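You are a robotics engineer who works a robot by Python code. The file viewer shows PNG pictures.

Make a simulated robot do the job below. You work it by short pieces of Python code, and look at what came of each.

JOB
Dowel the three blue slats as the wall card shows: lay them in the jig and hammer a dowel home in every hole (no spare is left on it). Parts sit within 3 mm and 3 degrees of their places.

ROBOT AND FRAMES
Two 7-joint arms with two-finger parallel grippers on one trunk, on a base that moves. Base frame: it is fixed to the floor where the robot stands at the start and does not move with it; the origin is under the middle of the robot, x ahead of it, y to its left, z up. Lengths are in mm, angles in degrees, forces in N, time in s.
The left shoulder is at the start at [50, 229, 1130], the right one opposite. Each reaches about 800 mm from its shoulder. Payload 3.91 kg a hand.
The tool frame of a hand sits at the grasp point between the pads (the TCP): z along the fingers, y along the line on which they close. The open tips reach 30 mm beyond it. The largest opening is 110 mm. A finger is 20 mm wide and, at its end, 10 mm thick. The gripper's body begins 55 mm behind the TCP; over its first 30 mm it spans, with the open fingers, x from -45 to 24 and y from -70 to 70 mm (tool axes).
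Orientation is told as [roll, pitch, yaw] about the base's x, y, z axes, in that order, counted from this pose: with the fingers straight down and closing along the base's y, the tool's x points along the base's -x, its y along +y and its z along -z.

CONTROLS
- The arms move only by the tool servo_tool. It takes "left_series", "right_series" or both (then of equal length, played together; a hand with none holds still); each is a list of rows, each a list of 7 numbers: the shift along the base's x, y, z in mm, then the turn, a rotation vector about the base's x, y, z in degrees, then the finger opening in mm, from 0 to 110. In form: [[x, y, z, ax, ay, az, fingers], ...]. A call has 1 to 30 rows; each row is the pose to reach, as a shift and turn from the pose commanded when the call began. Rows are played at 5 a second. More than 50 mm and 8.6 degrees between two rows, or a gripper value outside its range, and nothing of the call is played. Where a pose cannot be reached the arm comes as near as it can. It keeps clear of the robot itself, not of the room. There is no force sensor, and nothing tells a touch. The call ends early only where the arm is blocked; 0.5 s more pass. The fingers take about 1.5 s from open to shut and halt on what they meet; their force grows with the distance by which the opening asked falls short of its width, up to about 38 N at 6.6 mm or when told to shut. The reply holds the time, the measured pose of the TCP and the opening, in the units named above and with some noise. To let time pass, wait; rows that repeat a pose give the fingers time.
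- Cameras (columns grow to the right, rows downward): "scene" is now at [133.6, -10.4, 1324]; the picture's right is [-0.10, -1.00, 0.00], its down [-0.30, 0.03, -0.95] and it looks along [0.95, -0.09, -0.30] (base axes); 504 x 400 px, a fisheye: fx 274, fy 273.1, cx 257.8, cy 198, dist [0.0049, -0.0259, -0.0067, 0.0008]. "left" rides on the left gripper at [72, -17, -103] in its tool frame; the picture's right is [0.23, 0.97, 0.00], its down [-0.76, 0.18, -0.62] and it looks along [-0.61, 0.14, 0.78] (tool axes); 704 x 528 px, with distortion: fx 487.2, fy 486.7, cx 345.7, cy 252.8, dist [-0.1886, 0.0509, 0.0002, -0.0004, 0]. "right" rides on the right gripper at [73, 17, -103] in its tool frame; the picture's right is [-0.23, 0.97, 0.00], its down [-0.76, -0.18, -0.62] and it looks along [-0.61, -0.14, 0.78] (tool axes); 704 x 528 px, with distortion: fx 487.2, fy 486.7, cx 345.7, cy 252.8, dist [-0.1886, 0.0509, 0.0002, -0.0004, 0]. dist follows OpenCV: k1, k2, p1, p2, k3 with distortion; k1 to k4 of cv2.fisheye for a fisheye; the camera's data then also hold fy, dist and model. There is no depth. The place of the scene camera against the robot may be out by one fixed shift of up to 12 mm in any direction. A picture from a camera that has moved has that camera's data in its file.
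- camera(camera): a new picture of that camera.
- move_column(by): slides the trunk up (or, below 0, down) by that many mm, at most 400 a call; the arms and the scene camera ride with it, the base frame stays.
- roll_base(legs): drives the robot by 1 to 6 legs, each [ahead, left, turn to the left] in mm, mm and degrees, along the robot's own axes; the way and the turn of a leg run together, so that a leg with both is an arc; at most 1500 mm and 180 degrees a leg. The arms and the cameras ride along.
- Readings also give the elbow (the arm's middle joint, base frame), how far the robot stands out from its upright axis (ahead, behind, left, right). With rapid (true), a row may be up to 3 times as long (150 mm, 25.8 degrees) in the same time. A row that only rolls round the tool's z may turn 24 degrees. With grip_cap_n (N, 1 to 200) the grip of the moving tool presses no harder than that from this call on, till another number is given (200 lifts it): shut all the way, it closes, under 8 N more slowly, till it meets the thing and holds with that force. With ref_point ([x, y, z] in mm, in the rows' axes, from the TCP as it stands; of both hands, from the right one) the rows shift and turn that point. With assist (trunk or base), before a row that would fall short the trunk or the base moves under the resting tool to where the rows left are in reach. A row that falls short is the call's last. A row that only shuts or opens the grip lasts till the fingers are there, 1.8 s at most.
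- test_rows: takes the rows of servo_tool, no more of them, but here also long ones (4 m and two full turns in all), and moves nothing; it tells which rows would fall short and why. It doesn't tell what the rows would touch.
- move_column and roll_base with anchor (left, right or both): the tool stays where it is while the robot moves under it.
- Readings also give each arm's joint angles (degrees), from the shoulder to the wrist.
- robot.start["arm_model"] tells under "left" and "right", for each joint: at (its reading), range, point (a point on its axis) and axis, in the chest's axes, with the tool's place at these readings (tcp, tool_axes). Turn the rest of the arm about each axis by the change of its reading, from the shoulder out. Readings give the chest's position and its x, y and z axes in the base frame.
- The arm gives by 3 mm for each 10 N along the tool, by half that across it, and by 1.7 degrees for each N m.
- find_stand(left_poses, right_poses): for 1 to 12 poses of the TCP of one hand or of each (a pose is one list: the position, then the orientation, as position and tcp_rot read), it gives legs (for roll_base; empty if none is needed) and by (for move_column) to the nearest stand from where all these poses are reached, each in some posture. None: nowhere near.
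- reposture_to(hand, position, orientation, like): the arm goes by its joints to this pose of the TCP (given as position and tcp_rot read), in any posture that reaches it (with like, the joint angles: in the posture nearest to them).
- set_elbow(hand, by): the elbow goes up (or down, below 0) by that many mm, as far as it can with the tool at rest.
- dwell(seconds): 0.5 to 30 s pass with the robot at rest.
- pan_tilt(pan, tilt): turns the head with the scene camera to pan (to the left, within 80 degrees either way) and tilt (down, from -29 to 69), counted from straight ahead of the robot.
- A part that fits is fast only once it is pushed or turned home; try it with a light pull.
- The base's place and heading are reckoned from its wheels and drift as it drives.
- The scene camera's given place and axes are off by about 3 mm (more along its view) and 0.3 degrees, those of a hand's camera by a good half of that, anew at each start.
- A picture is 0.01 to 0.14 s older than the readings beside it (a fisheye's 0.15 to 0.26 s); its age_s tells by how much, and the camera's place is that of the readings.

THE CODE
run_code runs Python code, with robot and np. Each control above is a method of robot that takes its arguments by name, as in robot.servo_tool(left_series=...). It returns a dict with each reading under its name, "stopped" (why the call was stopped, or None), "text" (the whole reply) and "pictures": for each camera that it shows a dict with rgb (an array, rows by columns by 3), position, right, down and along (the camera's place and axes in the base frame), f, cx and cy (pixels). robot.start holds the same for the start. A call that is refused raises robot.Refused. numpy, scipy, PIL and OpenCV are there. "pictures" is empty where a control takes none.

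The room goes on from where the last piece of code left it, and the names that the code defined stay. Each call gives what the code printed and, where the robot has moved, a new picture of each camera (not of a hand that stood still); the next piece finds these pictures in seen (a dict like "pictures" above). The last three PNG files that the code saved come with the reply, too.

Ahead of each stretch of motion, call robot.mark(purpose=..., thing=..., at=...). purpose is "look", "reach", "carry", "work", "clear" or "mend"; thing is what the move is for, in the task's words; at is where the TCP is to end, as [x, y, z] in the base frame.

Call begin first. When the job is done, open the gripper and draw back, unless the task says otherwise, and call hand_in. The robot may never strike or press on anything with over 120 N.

Request:
begin()

```text
The code runs in /workdir/runs/start0.
time_s: 0.0
left_position: [502.2, 203.5, 1187.9]
left_tcp_rot: [0.0, -0.1, 0.0]
left_width: 110.0
left_joint angles: [114.5, 32.4, -82.7, 72.3, -75.3, 115.2, -135.5]
left_elbow: [295.4, 376.1, 1243.3]
right_position: [354.3, -219.6, 1251.6]
right_tcp_rot: [0.1, 0.0, -0.1]
right_width: 109.9
right_joint angles: [-13.3, 143.4, 45.7, 96.8, 144.7, -99.2, 40.5]
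right_elbow: [123.3, -402.1, 1374.8]
trunk travel left (down, up): [-350.0, 153.0]
robot x, y, heading: [-0.9, 2.6, -0.2]
stands out: [551.0, 295.0, 445.0, 477.0]
chest position: [-0.2, 0.6, 1130.8]
chest axes: [[1.0, 0.0, 0.0], [0.0, 1.0, 0.0], [0.0, 0.0, 1.0]]
head pan, tilt: [-5.7, 17.7]
at 0 s; pictures: scene, right, left
```

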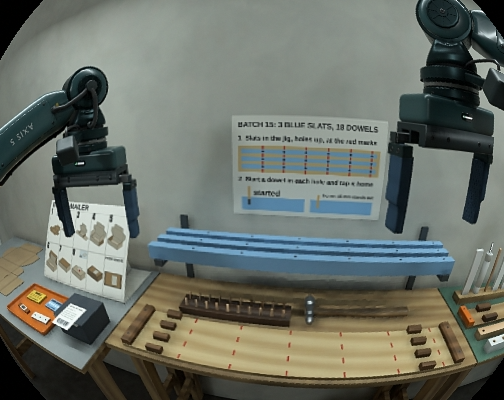

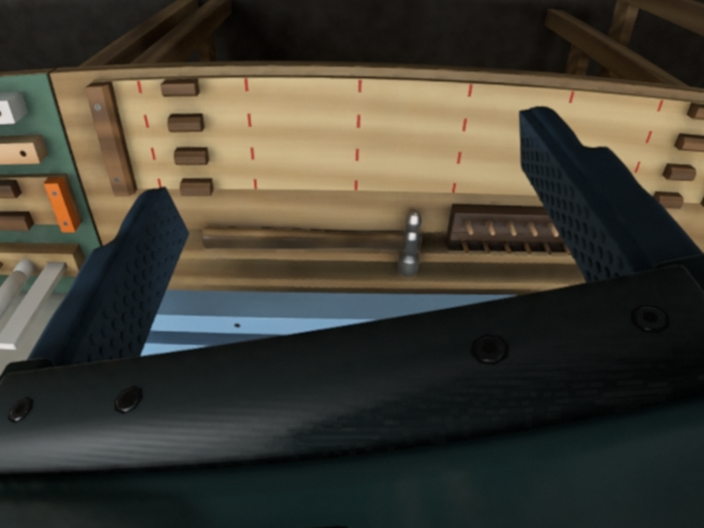

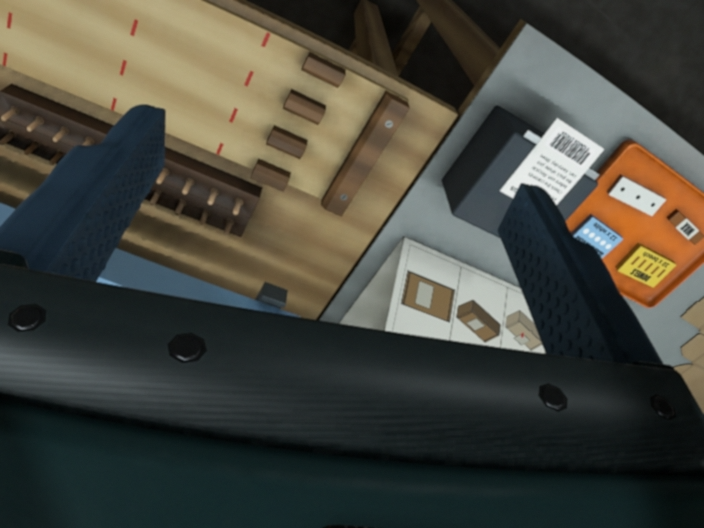

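```python
import cv2, pickle
from PIL import Image
s=robot.start
print(s.keys())
for k,p in s['pictures'].items():
    print(k,{a:b for a,b in p.items() if a!='rgb'})
print(s['arm_model'])
print(s['text'])
def crop(img,box,scale,name):
    x0,y0,x1,y1=box
    c=cv2.resize(img[y0:y1,x0:x1],None,fx=scale,fy=scale,interpolation=cv2.INTER_CUBIC)
    Image.fromarray(c).save(name)
sc=s['pictures']['scene']['rgb']
crop(sc,(220,105,400,230),6,'card.png')
crop(sc,(100,205,504,400),4,'bench.png')
```

```text
dict_keys(['stopped', 'text', 'time_s', 'left_position', 'left_tcp_rot', 'left_width', 'left_joint angles', 'left_elbow', 'right_position', 'right_tcp_rot', 'right_width', 'right_joint angles', 'right_elbow', 'trunk travel left (down, up)', 'robot x, y, heading', 'stands out', 'chest position', 'chest axes', 'head pan, tilt', 'pictures', 'arm_model'])
scene {'position': array([ 133.6,  -10.4, 1324. ]), 'right': array([-0.0986, -0.9951,  0.    ]), 'down': array([-0.303 ,  0.03  , -0.9525]), 'along': array([ 0.9479, -0.0939, -0.3045]), 'f': 274.0, 'cx': 257.8, 'cy': 198.0, 'fy': 273.1, 'dist': array([ 0.0049, -0.0259, -0.0067,  0.0008]), 'model': 'fisheye', 'age_s': 0.153}
right {'position': array([ 280.1, -203.8, 1355.4]), 'right': array([2.292e-01, 9.734e-01, 3.000e-04]), 'down': array([ 0.761 , -0.1794,  0.6234]), 'along': array([ 0.6069, -0.1427, -0.7819]), 'f': 487.2, 'cx': 345.7, 'cy': 252.8, 'fy': 486.7, 'dist': array([-0.1886,  0.0509,  0.0002, -0.0004,  0.    ]), 'model': 'radial', 'age_s': 0.053}
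left {'position': array([ 431. ,  188. , 1288.8]), 'right': array([-0.2284,  0.9736,  0.001 ]), 'down': array([0.7604, 0.1777, 0.6247]), 'along': array([ 0.608 ,  0.1434, -0.7809]), 'f': 487.2, 'cx': 345.7, 'cy': 252.8, 'fy': 486.7, 'dist': array([-0.1886,  0.0509,  0.0002, -0.0004,  0.    ]), 'model': 'radial', 'age_s': 0.035}
{'left': {'at': [114.45, 32.42, -82.74, 72.29, -75.26, 115.16, -135.46], 'range': [[-66.0, 170.0], [-23.0, 147.0], [-147.0, 147.0], [2.0, 144.0], [-164.0, 164.0], [-115.0, 115.0], [-172.0, 172.0]], 'point': [[50.0, 164.6, 0.0], [50.0, 229.0, 0.0], [121.5, 278.9, 32.5], [296.8, 378.5, 115.0], [370.8, 332.9, 160.5], [502.4, 203.4, 247.3], [502.4, 203.4, 192.3]], 'axis': [[0.0, -1.0, 0.0], [-0.414, 0.0, 0.9103], [-0.7684, -0.5362, -0.3494], [0.4723, -0.1067, -0.8749], [-0.6451, 0.6345, -0.4257], [0.701, 0.7132, 0.0007], [-0.0009, -0.0001, 1.0]], 'slides': [False, False, False, False, False, False, False], 'tcp': [502.5, 203.4, 57.3], 'tool_axes': [[-1.0, -0.0006, -0.0009], [-0.0006, 1.0, 0.0001], [0.0009, 0.0001, -1.0]]}, 'right': {'at': [-13.27, 143.4, 45.66, 96.81, 144.72, -99.18, 40.54], 'range': [[-66.0, 170.0], [-23.0, 147.0], [-147.0, 147.0], [2.0, 144.0], [-164.0, 164.0], [-115.0, 115.0], [-172.0, 172.0]], 'point': [[50.0, -164.6, 0.0], [50.0, -229.0, 0.0], [67.1, -284.4, 72.7], [122.7, -402.3, 247.3], [200.3, -351.3, 278.8], [353.5, -220.6, 311.5], [353.5, -220.6, 256.5]], 'axis': [[0.0, -1.0, 0.0], [-0.9733, 0.0, 0.2296], [0.1843, -0.5962, 0.7814], [-0.6004, 0.5611, 0.5698], [0.7508, 0.6408, 0.1601], [0.6491, -0.7607, 0.0003], [0.0006, 0.0001, -1.0]], 'slides': [False, False, False, False, False, False, False], 'tcp': [353.6, -220.6, 121.5], 'tool_axes': [[-1.0, 0.0012, -0.0006], [0.0012, 1.0, 0.0001], [0.0006, 0.0001, -1.0]]}}
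time_s: 0.0
left_position: [502.2, 203.5, 1187.9]
left_tcp_rot: [0.0, -0.1, 0.0]
left_width: 110.0
left_joint angles: [114.5, 32.4, -82.7, 72.3, -75.3, 115.2, -135.5]
left_elbow: [295.4, 376.1, 1243.3]
right_position: [354.3, -219.6, 1251.6]
right_tcp_rot: [0.1, 0.0, -0.1]
right_width: 109.9
right_joint angles: [-13.3, 143.4, 45.7, 96.8, 144.7, -99.2, 40.5]
right_elbow: [123.3, -402.1, 1374.8]
trunk travel left (down, up): [-350.0, 153.0]
robot x, y, heading: [-0.9, 2.6, -0.2]
stands out: [551.0, 295.0, 445.0, 477.0]
chest position: [-0.2, 0.6, 1130.8]
chest axes: [[1.0, 0.0, 0.0], [0.0, 1.0, 0.0], [0.0, 0.0, 1.0]]
head pan, tilt: [-5.7, 17.7]
at 0 s; pictures: card.png, bench.png
```

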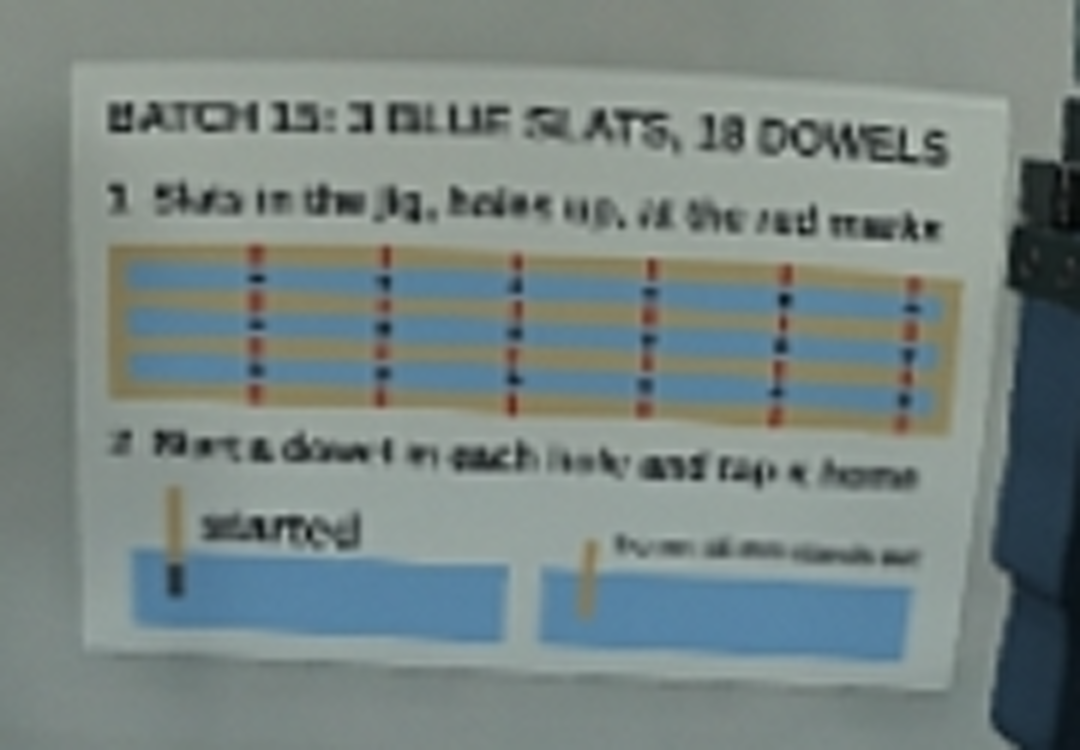

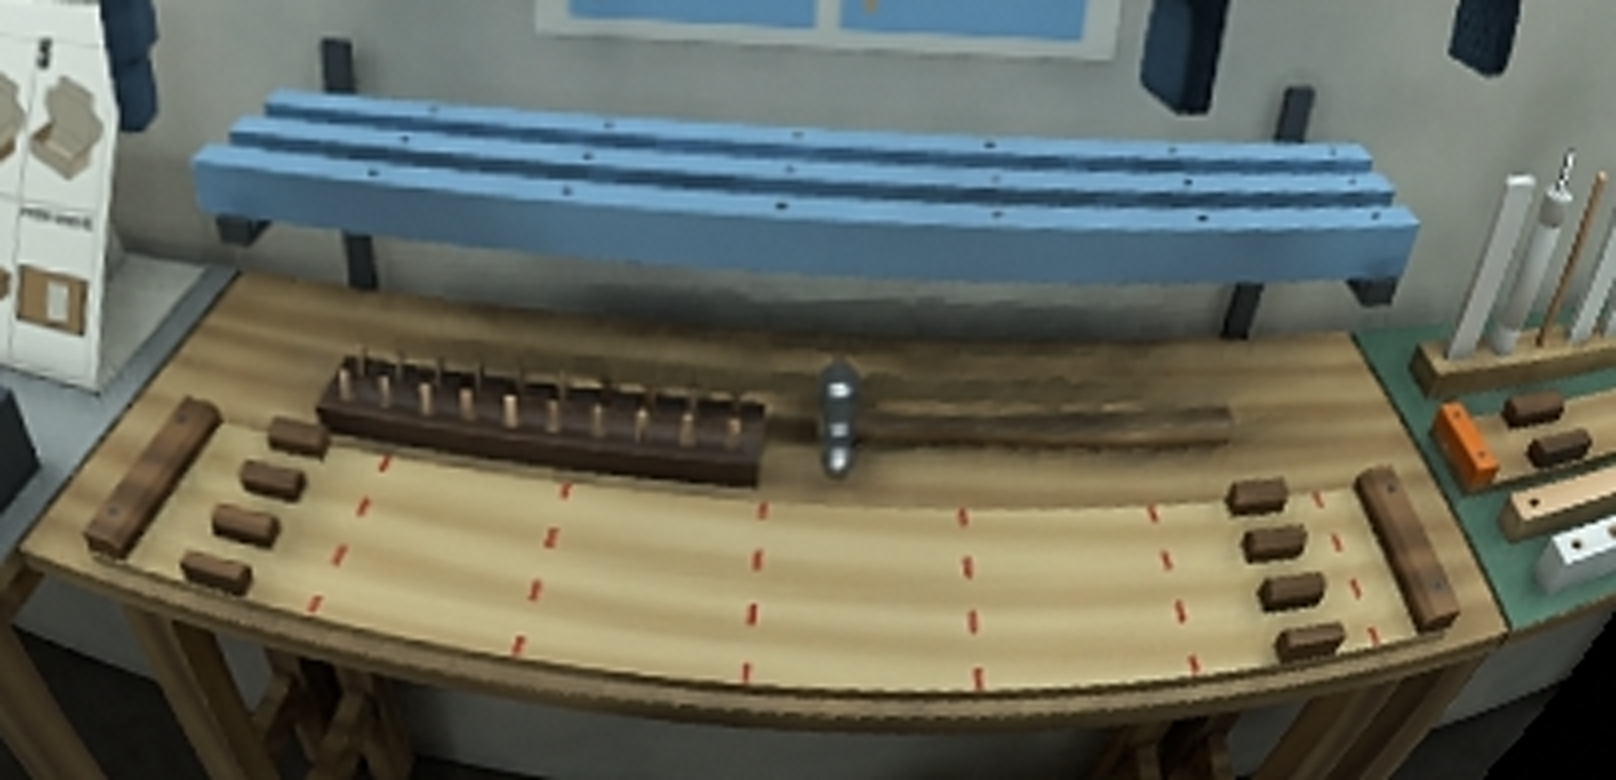

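```python
import time
from scipy.spatial.transform import Rotation as Rot
from scipy.optimize import least_squares
def Kof(p): return np.array([[p['f'],0,p['cx']],[0,p['fy'],p['cy']],[0,0,1.]])
def Rof(p):
    R=np.array([p['right'],p['down'],p['along']],float)
    u,_,vt=np.linalg.svd(R); return u@vt
def rays(p,uv):
    uv=np.array(uv,float).reshape(-1,1,2)
    if p['model']=='fisheye':
        n=cv2.fisheye.undistortPoints(uv,Kof(p),np.array(p['dist'],float)).reshape(-1,2)
    else:
        n=cv2.undistortPointsIter(uv,Kof(p),np.array(p['dist'],float),None,None,(3,100,1e-9)).reshape(-1,2)
    d=np.c_[n,np.ones(len(n))]@Rof(p)
    return d/np.linalg.norm(d,axis=1,keepdims=True)
def proj(p,X):
    X=np.array(X,float).reshape(-1,3)
    c=(X-p['position'])@Rof(p).T
    if p['model']=='fisheye':
        r=np.hypot(c[:,0],c[:,1]); th=np.arctan2(r,c[:,2]); k=p['dist']
        td=th*(1+k[0]*th**2+k[1]*th**4+k[2]*th**6+k[3]*th**8)
        s_=td/np.maximum(r,1e-9)
        return np.c_[p['f']*c[:,0]*s_+p['cx'],p['fy']*c[:,1]*s_+p['cy']]
    x=c[:,0]/c[:,2];y=c[:,1]/c[:,2];r2=x*x+y*y;k1,k2,p1,p2,k3=p['dist']
    q=1+k1*r2+k2*r2**2+k3*r2**3
    xd=x*q+2*p1*x*y+p2*(r2+2*x*x); yd=y*q+p1*(r2+2*y*y)+2*p2*x*y
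    return np.c_[p['f']*xd+p['cx'],p['fy']*yd+p['cy']]
def onz(p,uv,z):
    d=rays(p,uv); t=(z-p['position'][2])/d[:,2]
    return p['position']+d*t[:,None]
def tri(obs):
    A=np.zeros((3,3));b=np.zeros(3);L=[]
    for p,uv in obs:
        d=rays(p,uv)[0];M=np.eye(3)-np.outer(d,d);A+=M;b+=M@p['position'];L.append((M,p['position']))
    X=np.linalg.solve(A,b)
    return X,[round(float(np.linalg.norm(M@(X-o))),2) for M,o in L]
def avgpic(cam,n=6):
    ps=[robot.camera(camera=cam)['pictures'][cam] for i in range(n)]
    p=dict(ps[-1]); p['rgb']=np.clip(np.mean([q['rgb'].astype(float) for q in ps],0)+.5,0,255).astype(np.uint8)
    for k in ['position','right','down','along']: p[k]=np.mean([q[k] for q in ps],0)
    p['sd']=np.std([q['position'] for q in ps],0)
    return p
r=robot.camera(camera='scene'); print(r['text'])
S0=avgpic('scene',12);R0=avgpic('right',8);L0=avgpic('left',8)
print(S0['sd'],R0['sd'],L0['sd'],R0['position'],L0['position'])
crop(S0['rgb'],(300,180,390,225),12,'card.png')
crop(R0['rgb'],(0,50,704,370),2.5,'r.png')
crop(L0['rgb'],(0,0,480,330),3,'l.png')
```

```text
taken
[2.84217094e-14 1.77635684e-15 0.00000000e+00] [5.68434189e-14 2.84217094e-14 2.27373675e-13] [0. 0. 0.] [ 280.1 -203.8 1355.4] [ 431.   188.  1288.8]
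at 0 s; pictures: card.png, r.png, l.png
```

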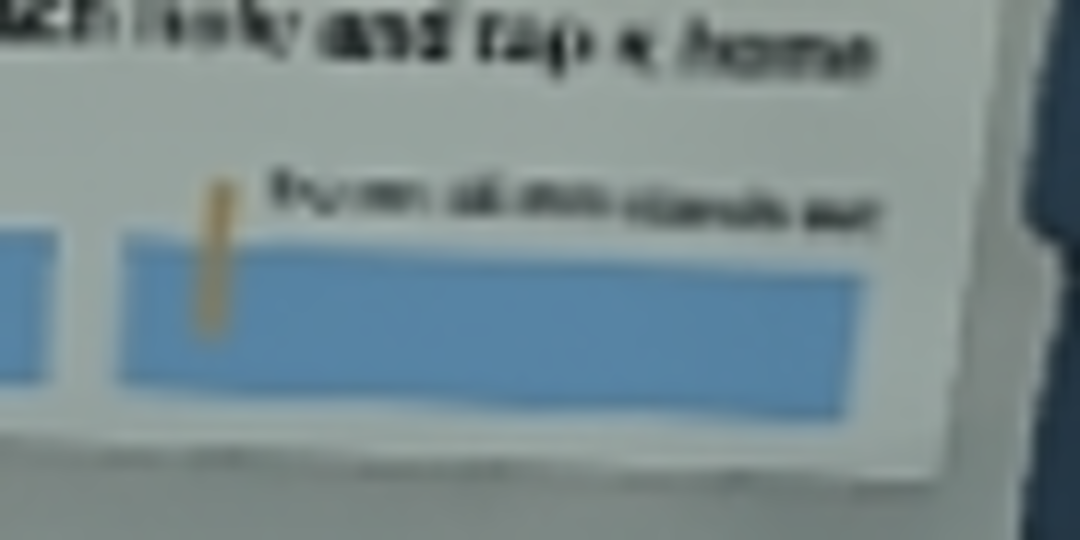

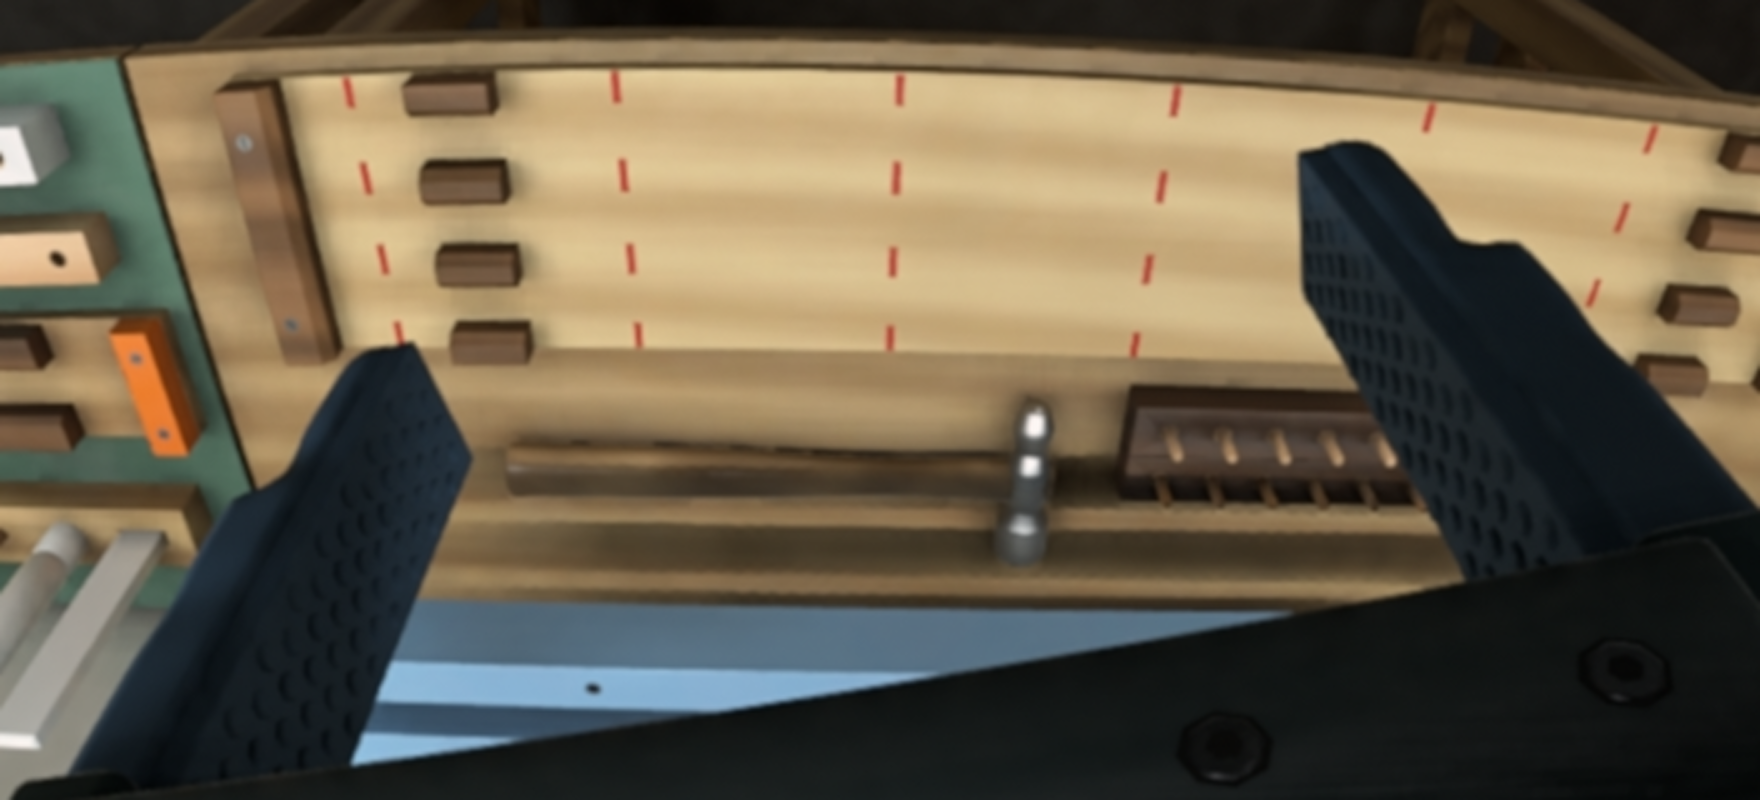

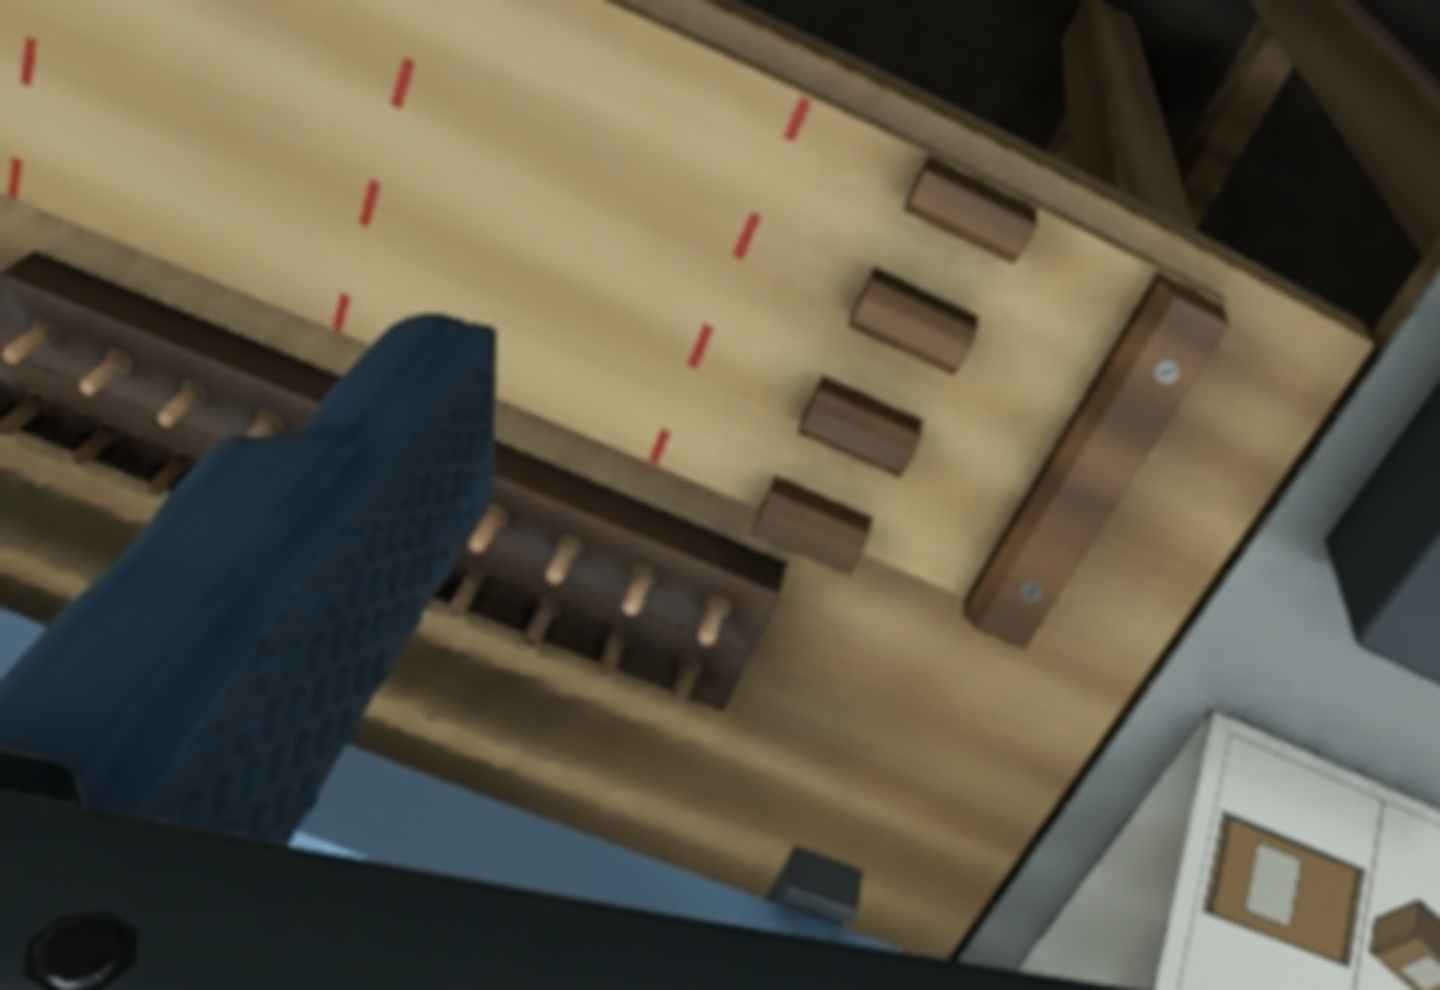

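```python
from scipy import ndimage as ndi
def redmarks(p,box=None,thr=35):
    im=p['rgb'].astype(float)
    v=im[...,0]-im[...,1]
    bg=ndi.median_filter(v,15)
    m=(v-bg>thr)&(im[...,0]>im[...,2]+40)
    lab,n=ndi.label(m);out=[]
    for i in range(1,n+1):
        mm=ndi.binary_dilation(lab==i,iterations=1)
        w=np.clip(v-bg-8,0,None)*mm
        if (lab==i).sum()<3: continue
        yy,xx=np.nonzero(mm);ww=w[yy,xx]
        c=np.array([(xx*ww).sum(),(yy*ww).sum()])/ww.sum()
        if box is None or (box[0]<c[0]<box[2] and box[1]<c[1]<box[3]): out.append(c)
    return np.array(out)
mS=redmarks(S0,(170,310,460,385),18);mR=redmarks(R0,(120,70,700,200));mL=redmarks(L0,(0,0,300,170))
for n,m in zip('SRL',(mS,mR,mL)): print(n,len(m),np.round(m[np.argsort(m[:,0])],1).tolist())
```

```text
S 23 [[178.1, 355.7], [184.4, 343.2], [190.5, 331.1], [195.8, 320.4], [229.1, 366.0], [233.3, 352.4], [237.3, 339.2], [240.9, 327.1], [286.0, 372.8], [287.6, 358.5], [288.8, 344.7], [290.2, 332.1], [340.2, 334.1], [341.5, 346.5], [342.8, 360.0], [344.1, 374.3], [387.8, 333.1], [391.1, 344.6], [394.7, 357.4], [398.0, 370.7], [433.6, 340.0], [438.3, 351.3], [442.9, 363.3]]
R 20 [[139.0, 86.6], [145.9, 120.9], [152.7, 153.2], [159.1, 182.6], [245.9, 84.4], [248.9, 119.6], [251.9, 153.0], [254.9, 183.5], [355.6, 184.8], [356.7, 154.5], [358.1, 120.8], [359.5, 85.2], [453.6, 187.4], [458.7, 157.2], [464.2, 124.4], [469.8, 89.9], [571.2, 96.6], [636.8, 167.2], [648.3, 136.7], [659.9, 105.0]]
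L 9 [[4.6, 58.8], [9.0, 20.0], [113.2, 103.7], [122.7, 67.1], [133.7, 27.2], [219.3, 148.4], [233.0, 115.0], [248.5, 78.1], [265.4, 39.2]]
at 0 s; pictures: none, as the robot has not moved
```

```python
# columns from left (0) to right (5); rows from near (0) to far (3)
Sm={0:[[178.1,355.7],[184.4,343.2],[190.5,331.1],[195.8,320.4]],1:[[229.1,366.0],[233.3,352.4],[237.3,339.2],[240.9,327.1]],
2:[[286.0,372.8],[287.6,358.5],[288.8,344.7],[290.2,332.1]],3:[[344.1,374.3],[342.8,360.0],[341.5,346.5],[340.2,334.1]],
4:[[398.0,370.7],[394.7,357.4],[391.1,344.6],[387.8,333.1]],5:[[442.9,363.3],[438.3,351.3],[433.6,340.0],None]}
Rm={5:[[139.0,86.6],[145.9,120.9],[152.7,153.2],None],4:[[245.9,84.4],[248.9,119.6],[251.9,153.0],[254.9,183.5]],
3:[[359.5,85.2],[358.1,120.8],[356.7,154.5],[355.6,184.8]],2:[[469.8,89.9],[464.2,124.4],[458.7,157.2],[453.6,187.4]],
1:[[571.2,96.6],None,None,None],0:[[659.9,105.0],[648.3,136.7],[636.8,167.2],None]}
Lm={0:[[265.4,39.2],[248.5,78.1],[233.0,115.0],[219.3,148.4]],1:[None,[133.7,27.2],[122.7,67.1],[113.2,103.7]],2:[None,None,[9.0,20.0],[4.6,58.8]]}
for c in range(6):
  for r_ in range(4):
    o={}
    for n,P,M in (('S',S0,Sm),('R',R0,Rm),('L',L0,Lm)):
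        if c in M and M[c][r_] is not None: o[n]=(P,M[c][r_])
    t=''
    for a,b in (('R','L'),('S','R'),('S','L')):
        if a in o and b in o:
            X,e=tri([o[a],o[b]]); t+=f' {a}{b} {np.round(X,1)} {e[0]}'
    print(c,r_,t)
```

```text
0 0  RL [567.6 139.8 801. ] 0.04 SR [566.1 138.5 799. ] 2.81 SL [570.5 138.9 790.1] 0.21
0 1  RL [610.9 128.6 800.9] 0.24 SR [609.9 127.4 798.6] 2.77 SL [614.4 127.6 790.3] 0.24
0 2  RL [655.4 117.2 800.6] 0.59 SR [654.5 115.7 799.1] 2.65 SL [659.2 115.9 790.9] 0.04
0 3  SL [702.9 104.9 791. ] 0.27
1 0  SR [534.3  17.1 799. ] 3.07
1 1  SL [582.4   4.  789.7] 0.76
1 2  SL [627.   -7.4 790.5] 0.48
1 3  SL [671.  -18.6 791.4] 0.21
2 0  SR [ 502.6 -107.5  797.8] 3.46
2 1  SR [ 545.7 -118.8  797.7] 3.53
2 2  RL [ 591.9 -128.4  800. ] 0.05 SR [ 590.  -130.1  798. ] 3.14 SL [ 594.7 -134.1  789.7] 0.93
2 3  RL [ 635.3 -139.5  799.9] 0.28 SR [ 632.3 -141.6  800.2] 3.16 SL [ 639.  -145.8  789.7] 0.35
3 0  SR [ 469.  -234.2  798.9] 3.41
3 1  SR [ 512.7 -245.5  798.5] 3.39
3 2  SR [ 557.3 -257.2  798.2] 3.45
3 3  SR [ 599.6 -268.   799.8] 3.31
4 0  SR [ 436.6 -363.7  797.3] 3.34
4 1  SR [ 479.7 -374.9  797.8] 3.46
4 2  SR [ 524.  -386.2  798.1] 3.23
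4 3  SR [ 567.6 -397.6  797.7] 3.5
5 0  SR [ 404.5 -492.   795.6] 2.95
5 1  SR [ 447.8 -502.7  796.8] 2.96
5 2  SR [ 491.8 -514.3  796.6] 3.07
5 3
at 0 s; pictures: none, as the robot has not moved
```

```python
for nm,P,M in (('R',R0,Rm),('L',L0,Lm)):
    for c in M:
        print(nm,c,[None if q is None else np.round(onz(P,q,800.5)[0,:2],1).tolist() for q in M[c]])
TH=np.radians(-14.5); O=np.array([570.,-125.])
def W(u,v,z):
    u,v,z=np.broadcast_arrays(np.asarray(u,float),np.asarray(v,float),np.asarray(z,float))
    c,s_=np.cos(TH),np.sin(TH)
    return np.stack([O[0]+c*u-s_*v,O[1]+s_*u+c*v,z],-1)
def B(X):
    X=np.asarray(X,float);c,s_=np.cos(TH),np.sin(TH)
    d0=X[...,0]-O[0];d1=X[...,1]-O[1]
    return np.stack([c*d0+s_*d1,-s_*d0+c*d1,X[...,2]],-1)
def rect(p,z,ur,vr,sc,name=None,grid=50):
    us=np.arange(ur[1],ur[0],-1/sc);vs=np.arange(vr[1],vr[0],-1/sc)
    V,U=np.meshgrid(vs,us);X=W(U,V,z).reshape(-1,3)
    uv=proj(p,X).astype(np.float32)
    cc=(X-p['position'])@Rof(p).T
    if p['model']!='fisheye':
        bad=(cc[:,2]<1)|(np.hypot(cc[:,0],cc[:,1])>1.25*cc[:,2]);uv[bad]=-10
    uv=uv.reshape(len(us),len(vs),2)
    im=cv2.remap(p['rgb'],uv[...,0],uv[...,1],cv2.INTER_CUBIC)
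    raw=im.copy()
    if grid:
        for u in np.arange(np.ceil(ur[0]/grid)*grid,ur[1],grid):
            y=int(round((ur[1]-u)*sc));cv2.line(im,(0,y),(12,y),(255,255,0),1);cv2.putText(im,'%g'%u,(14,y+4),0,.4,(255,255,0),1)
            for v in np.arange(np.ceil(vr[0]/grid)*grid,vr[1],grid):
                x=int(round((vr[1]-v)*sc));cv2.drawMarker(im,(x,y),(0,255,255),cv2.MARKER_CROSS,5,1)
        for v in np.arange(np.ceil(vr[0]/grid)*grid,vr[1],grid):
            x=int(round((vr[1]-v)*sc));cv2.line(im,(x,0),(x,12),(255,255,0),1);cv2.putText(im,'%g'%v,(x-12,24),0,.4,(255,255,0),1)
    if name: Image.fromarray(im).save(name)
    return im if grid else raw
a=rect(R0,800.5,(-120,350),(-550,450),1.6,'a.png');b=rect(L0,800.5,(-120,350),(-550,450),1.6,'b.png');c=rect(S0,800.5,(-120,350),(-550,450),1.6,'c.png')
```

```text
R 5 [[405.7, -487.6], [449.1, -498.9], [492.8, -510.3], None]
R 4 [[438.5, -360.8], [481.7, -372.1], [525.8, -383.7], [569.3, -394.9]]
R 3 [[471.4, -232.2], [514.9, -243.5], [559.2, -255.1], [602.3, -266.1]]
R 2 [[504.5, -105.7], [547.6, -117.0], [591.6, -128.4], [635.2, -139.7]]
R 1 [[536.4, 18.8], None, None, None]
R 0 [[567.9, 140.1], [611.4, 128.8], [656.2, 117.3], None]
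L 0 [[567.7, 139.7], [610.8, 128.6], [654.8, 117.4], [697.9, 106.3]]
L 1 [None, [579.6, 7.4], [623.4, -3.9], [666.8, -15.0]]
L 2 [None, None, [591.8, -128.1], [634.8, -139.0]]
at 0 s; pictures: a.png, b.png, c.png
```

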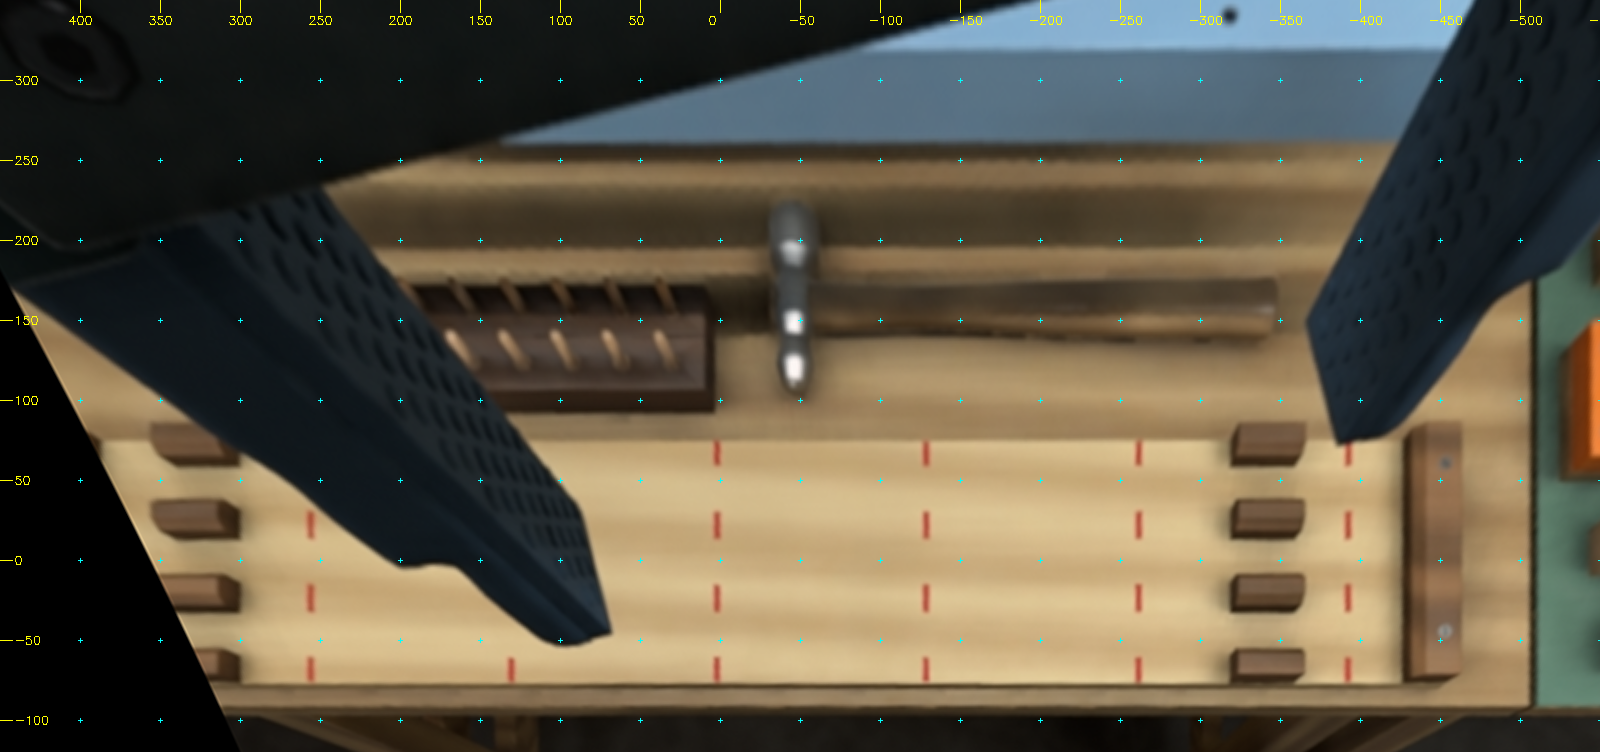

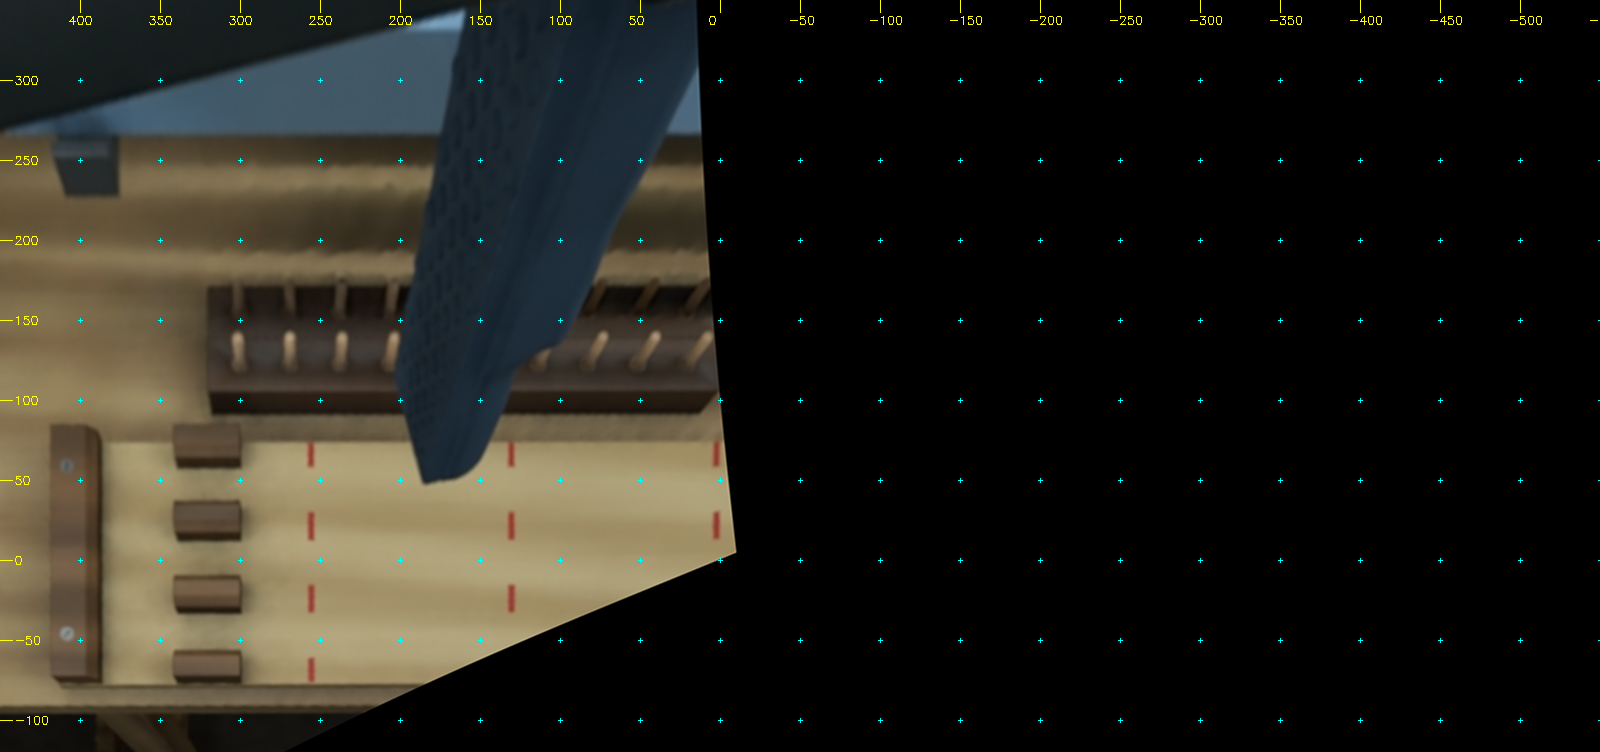

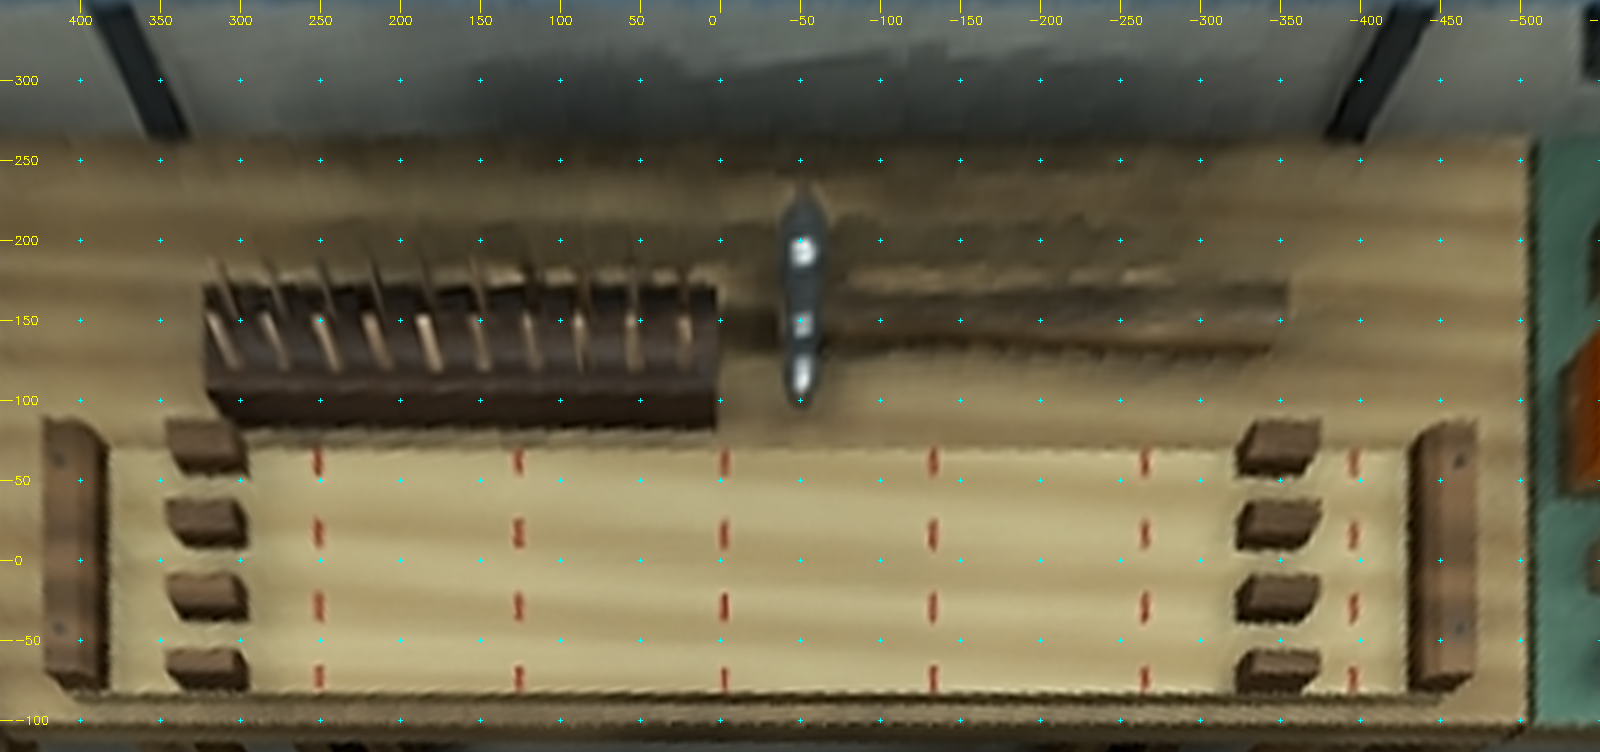

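```python
G={}
for c in range(6):
  for r_ in range(4):
    L_=[B(onz(P,M[c][r_],800.5))[0] for P,M in ((R0,Rm),(L0,Lm)) if c in M and M[c][r_] is not None]
    if L_: G[c,r_]=np.mean(L_,0); 
for c in range(6): print(c,[np.round(G[c,r_][:2],1).tolist() for r_ in range(4) if (c,r_) in G])
def adj(p,x):
    q=dict(p);q['position']=p['position']+x[:3];Rr=Rot.from_rotvec(np.radians(x[3:6])).as_matrix()
    for k in ('right','down','along'): q[k]=Rr@p[k]
    return q
keys=[k for k in G if Sm[k[0]][k[1]] is not None]
def res(x):
    q=adj(S0,x)
    return np.r_[(proj(q,[W(*G[k]) for k in keys])-np.array([Sm[k[0]][k[1]] for k in keys])).ravel()/.25,x[:3]/8,x[3:]/.3]
f=least_squares(res,np.zeros(6));print(f.x,np.std(f.fun[:-6])*.25)
SC=f.x;S0c=adj(S0,SC)
crop(S0['rgb'],(140,205,310,290),9,'a.png');crop(S0['rgb'],(300,205,470,300),9,'b.png')
crop(R0['rgb'],(120,270,400,370),5,'c.png')
```

```text
0 [[-68.5, 255.9], [-23.7, 255.9], [22.1, 256.0], [65.9, 255.9]]
1 [[-68.5, 130.8], [-23.8, 130.6], [21.3, 130.6], [66.1, 130.7]]
2 [[-68.2, 2.2], [-23.7, 2.2], [21.8, 2.3], [66.5, 2.4]]
3 [[-68.6, -128.4], [-23.7, -128.5], [22.1, -128.6], [66.6, -128.5]]
4 [[-68.3, -261.3], [-23.6, -261.4], [21.9, -261.5], [66.9, -261.5]]
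5 [[-68.3, -392.2], [-23.5, -392.3], [21.7, -392.4]]
[ 6.96665778  4.21103964  1.77871104 -0.07322273  0.12899192 -0.02189448] 0.1302101092864402
at 0 s; pictures: a.png, b.png, c.png
```

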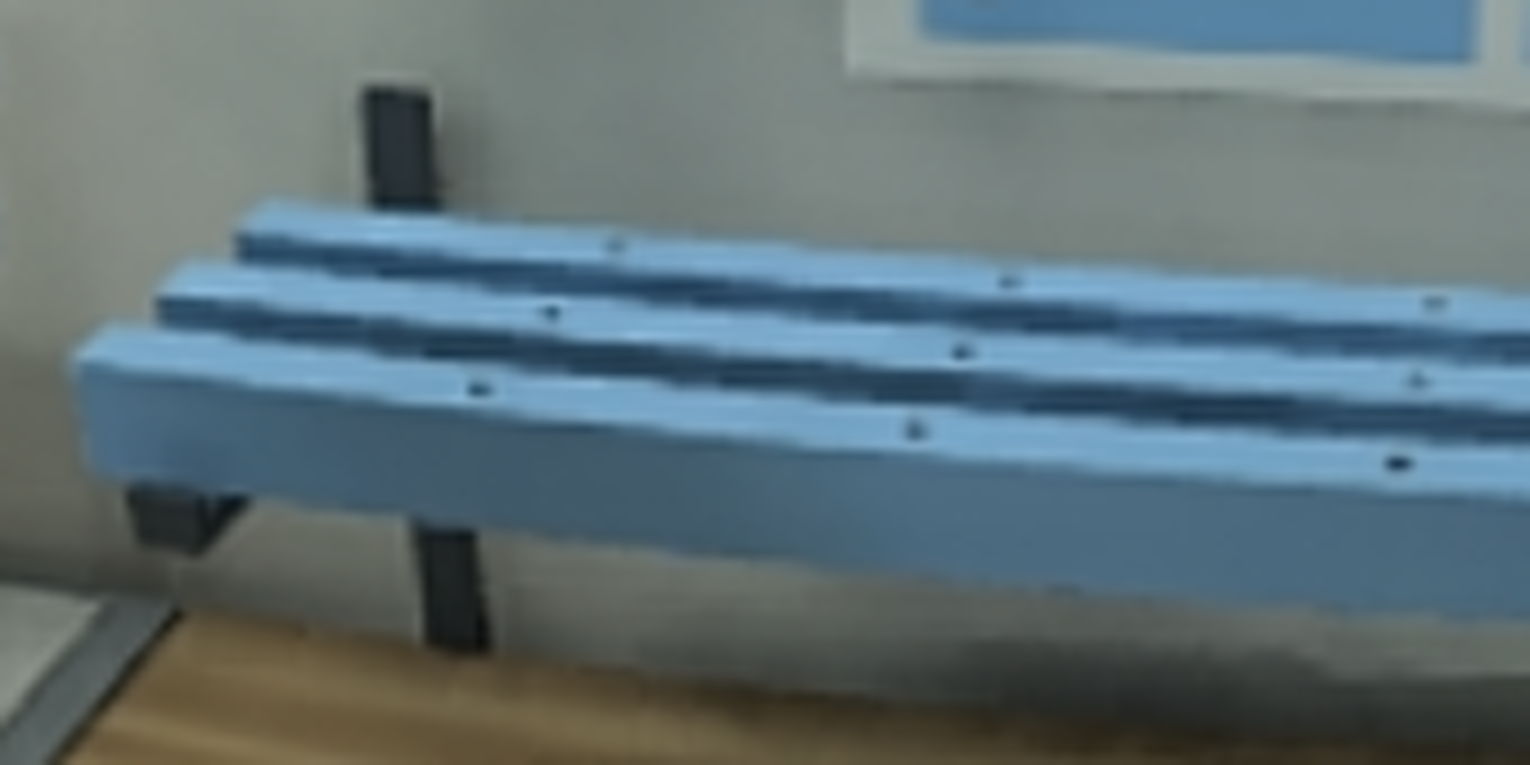

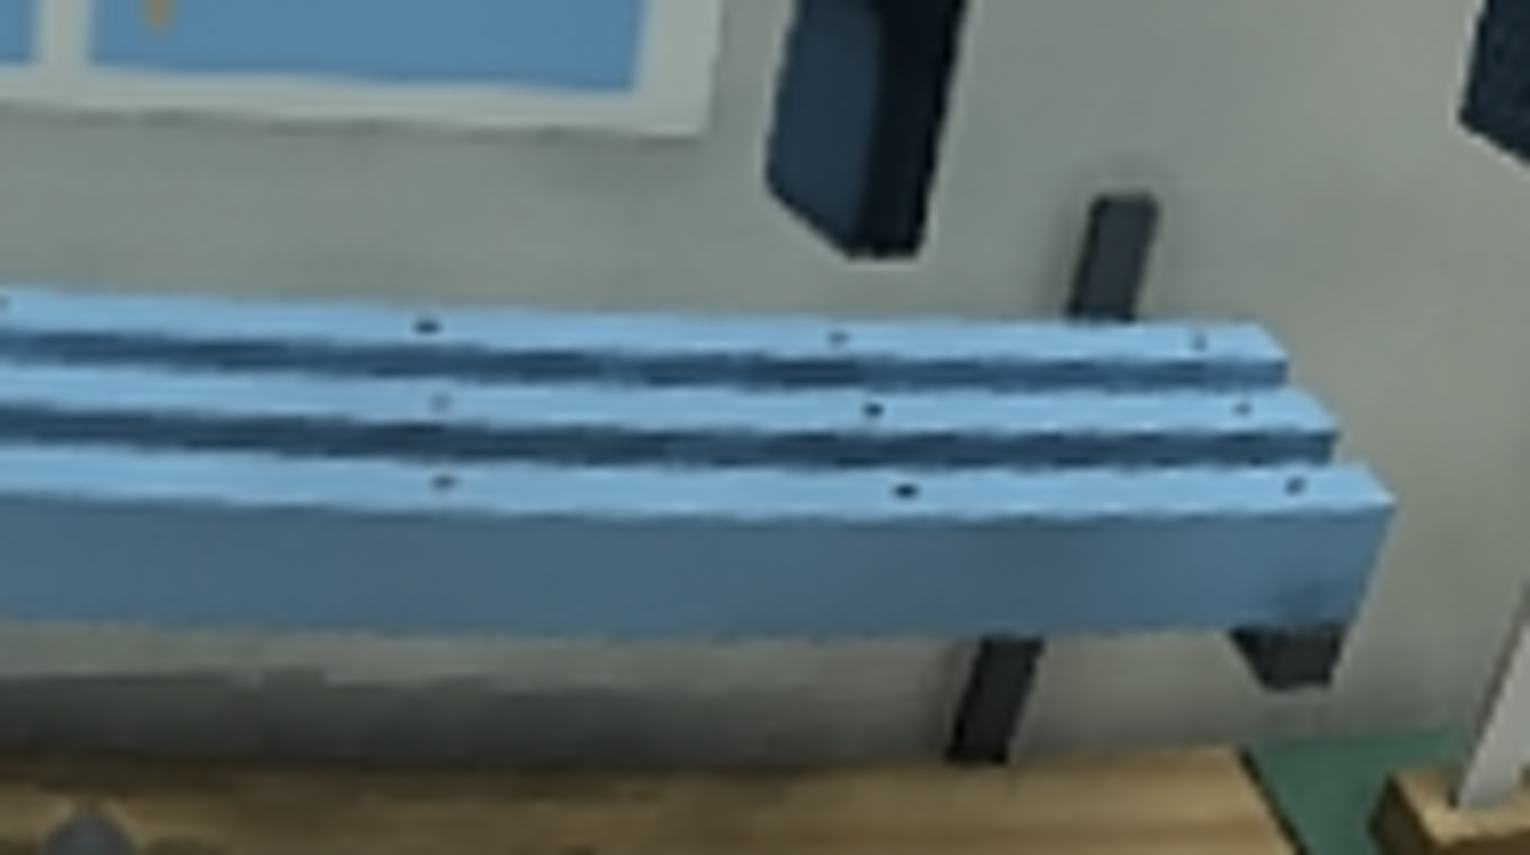

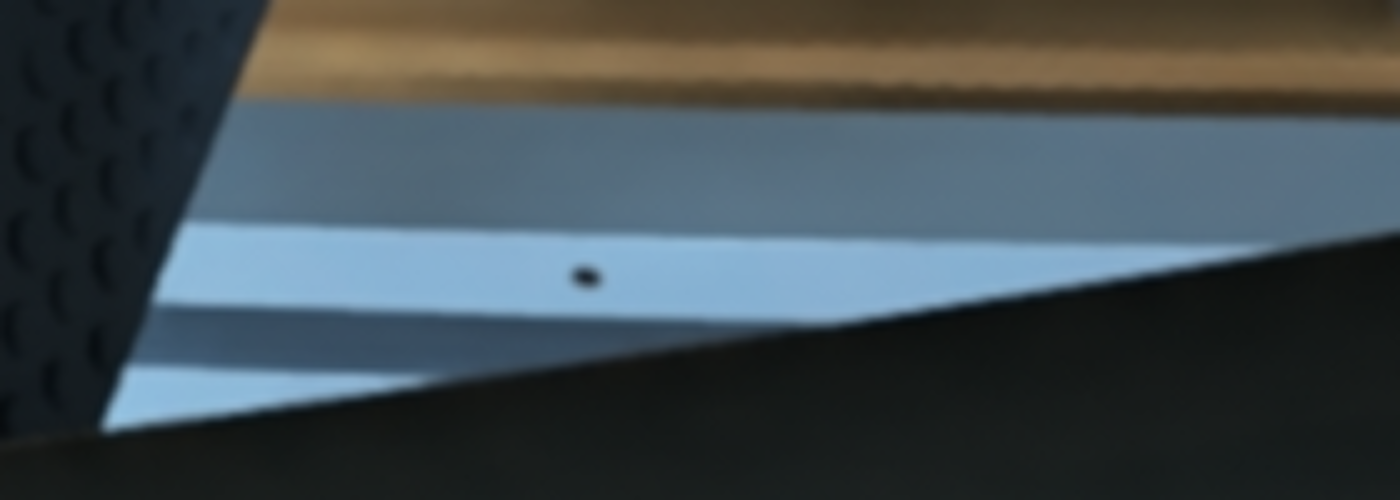

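```python
def un(pts,x0,y0,s_): return (np.array(pts,float).reshape(-1,2)+.5)/s_-.5+[x0,y0]
HS=[np.r_[un(a,140,205,9),un(b,300,205,9)] for a,b in (
([(480,388),(916,429),(1398,463)],[(443,482),(905,490),(1295,486)]),
([(551,312),(962,352),(1416,381)],[(440,402),(873,410),(1243,409)]),
([(616,245),(1010,281),(1435,302)],[(427,326),(838,337),(1199,341)]))]
X,e=tri([(S0c,HS[0][4]),(R0,un([(586,276)],120,270,5))]);print(B(X),e)
HV=np.array([255.9,130.7,2.3,-128.5,-261.4,-392.3])
for h in HS:
    def res(x):
        b=B(onz(S0c,h,x[0])); return b[:,1]-HV-x[1]
    f=least_squares(res,[980,0]);print(f.x,np.round(f.fun,1),np.round(B(onz(S0c,h,f.x[0]))[:,0],1))
zt=f.x[0]
```

```text
[ 122.55241171 -256.77333941 1001.40784139] [0.23, 0.23]
[1000.96895302    4.50297113] [-0.1  0.1 -0.3  0.7 -0.1 -0.2] [121.1 121.8 122.2 123.7 123.6 123. ]
[1.00168870e+03 4.06449227e-01] [-0.   0.3  0.2 -0.7 -0.4  0.6] [169.8 167.  167.8 167.9 169.2 169.9]
[1001.60802934   -3.91209429] [ 0.3 -0.7  0.1  0.4  0.5 -0.5] [219.2 215.4 219.2 216.5 217.2 217.2]
at 0 s; pictures: none, as the robot has not moved
```

```python
# slat ends & section from scene
print('front slat corners', np.round(B(onz(S0c,np.r_[un([(72,361),(118,322)],140,205,9),un([(1396,503),(1357,465)],300,205,9)],1001.4)),1))
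print('mid', np.round(B(onz(S0c,np.r_[un([(155,297),(195,258)],140,205,9),un([(1339,428),(1308,390)],300,205,9)],1001.4)),1))
print('back', np.round(B(onz(S0c,np.r_[un([(233,235),(270,200)],140,205,9),un([(1288,360),(1258,323)],300,205,9)],1001.4)),1))
print('R edges',np.round(B(onz(R0,un([(586,231),(586,316),(300,371),(300,308)],120,270,5),1001.4)),1))
def onu(p,uv,u):
    d=rays(p,uv);n=np.array([np.cos(TH),np.sin(TH),0]);t=(u-B(p['position'])[0])/(d@n)
    return p['position']+d*t[:,None]
ue=B(onz(R0,un([(586,231)],120,270,5),1001.4))[0,0]
print('bottom edge',np.round(B(onu(R0,un([(586,107)],120,270,5),ue)),1),np.round(B(onu(S0c,un([(905,636),(1355,625)],300,205,9),ue)),1))
print('bracket front', np.round(B(onu(S0c,un([(1265,686),(1330,686)],300,205,9),95)),1))
print('wall posts',np.round(B(onz(S0c,np.r_[un([(950,760),(1005,760)],300,205,9),un([(428,648),(490,650)],140,205,9)],794)),1))
crop(R0['rgb'],(70,60,260,210),8,'a.png');crop(L0['rgb'],(230,30,430,230),6,'b.png')
crop(R0['rgb'],(180,190,580,290),4,'c.png')
```

```text
front slat corners [[ 107.1  386.3 1001.4]
 [ 134.   385.2 1001.4]
 [ 110.3 -419.4 1001.4]
 [ 133.6 -416.9 1001.4]]
mid [[ 152.7  382.1 1001.4]
 [ 181.8  382.9 1001.4]
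 [ 157.1 -422.3 1001.4]
 [ 182.6 -423.2 1001.4]]
back [[ 200.9  378.7 1001.4]
 [ 229.7  379.1 1001.4]
 [ 203.7 -426.  1001.4]
 [ 231.1 -427.4 1001.4]]
R edges [[ 108.4 -255.2 1001.4]
 [ 135.1 -258.6 1001.4]
 [ 156.9 -327.3 1001.4]
 [ 135.5 -322.8 1001.4]]
bottom edge [[ 108.4 -261.6  963.4]] [[ 108.4 -261.9  962.8]
 [ 108.4 -418.   961. ]]
bracket front [[  95.  -381.6  950.3]
 [  95.  -406.4  948.8]]
wall posts [[ 279.4 -379.7  794. ]
 [ 278.1 -403.2  794. ]
 [ 275.9  364.2  794. ]
 [ 280.3  340.2  794. ]]
at 0 s; pictures: a.png, b.png, c.png
```

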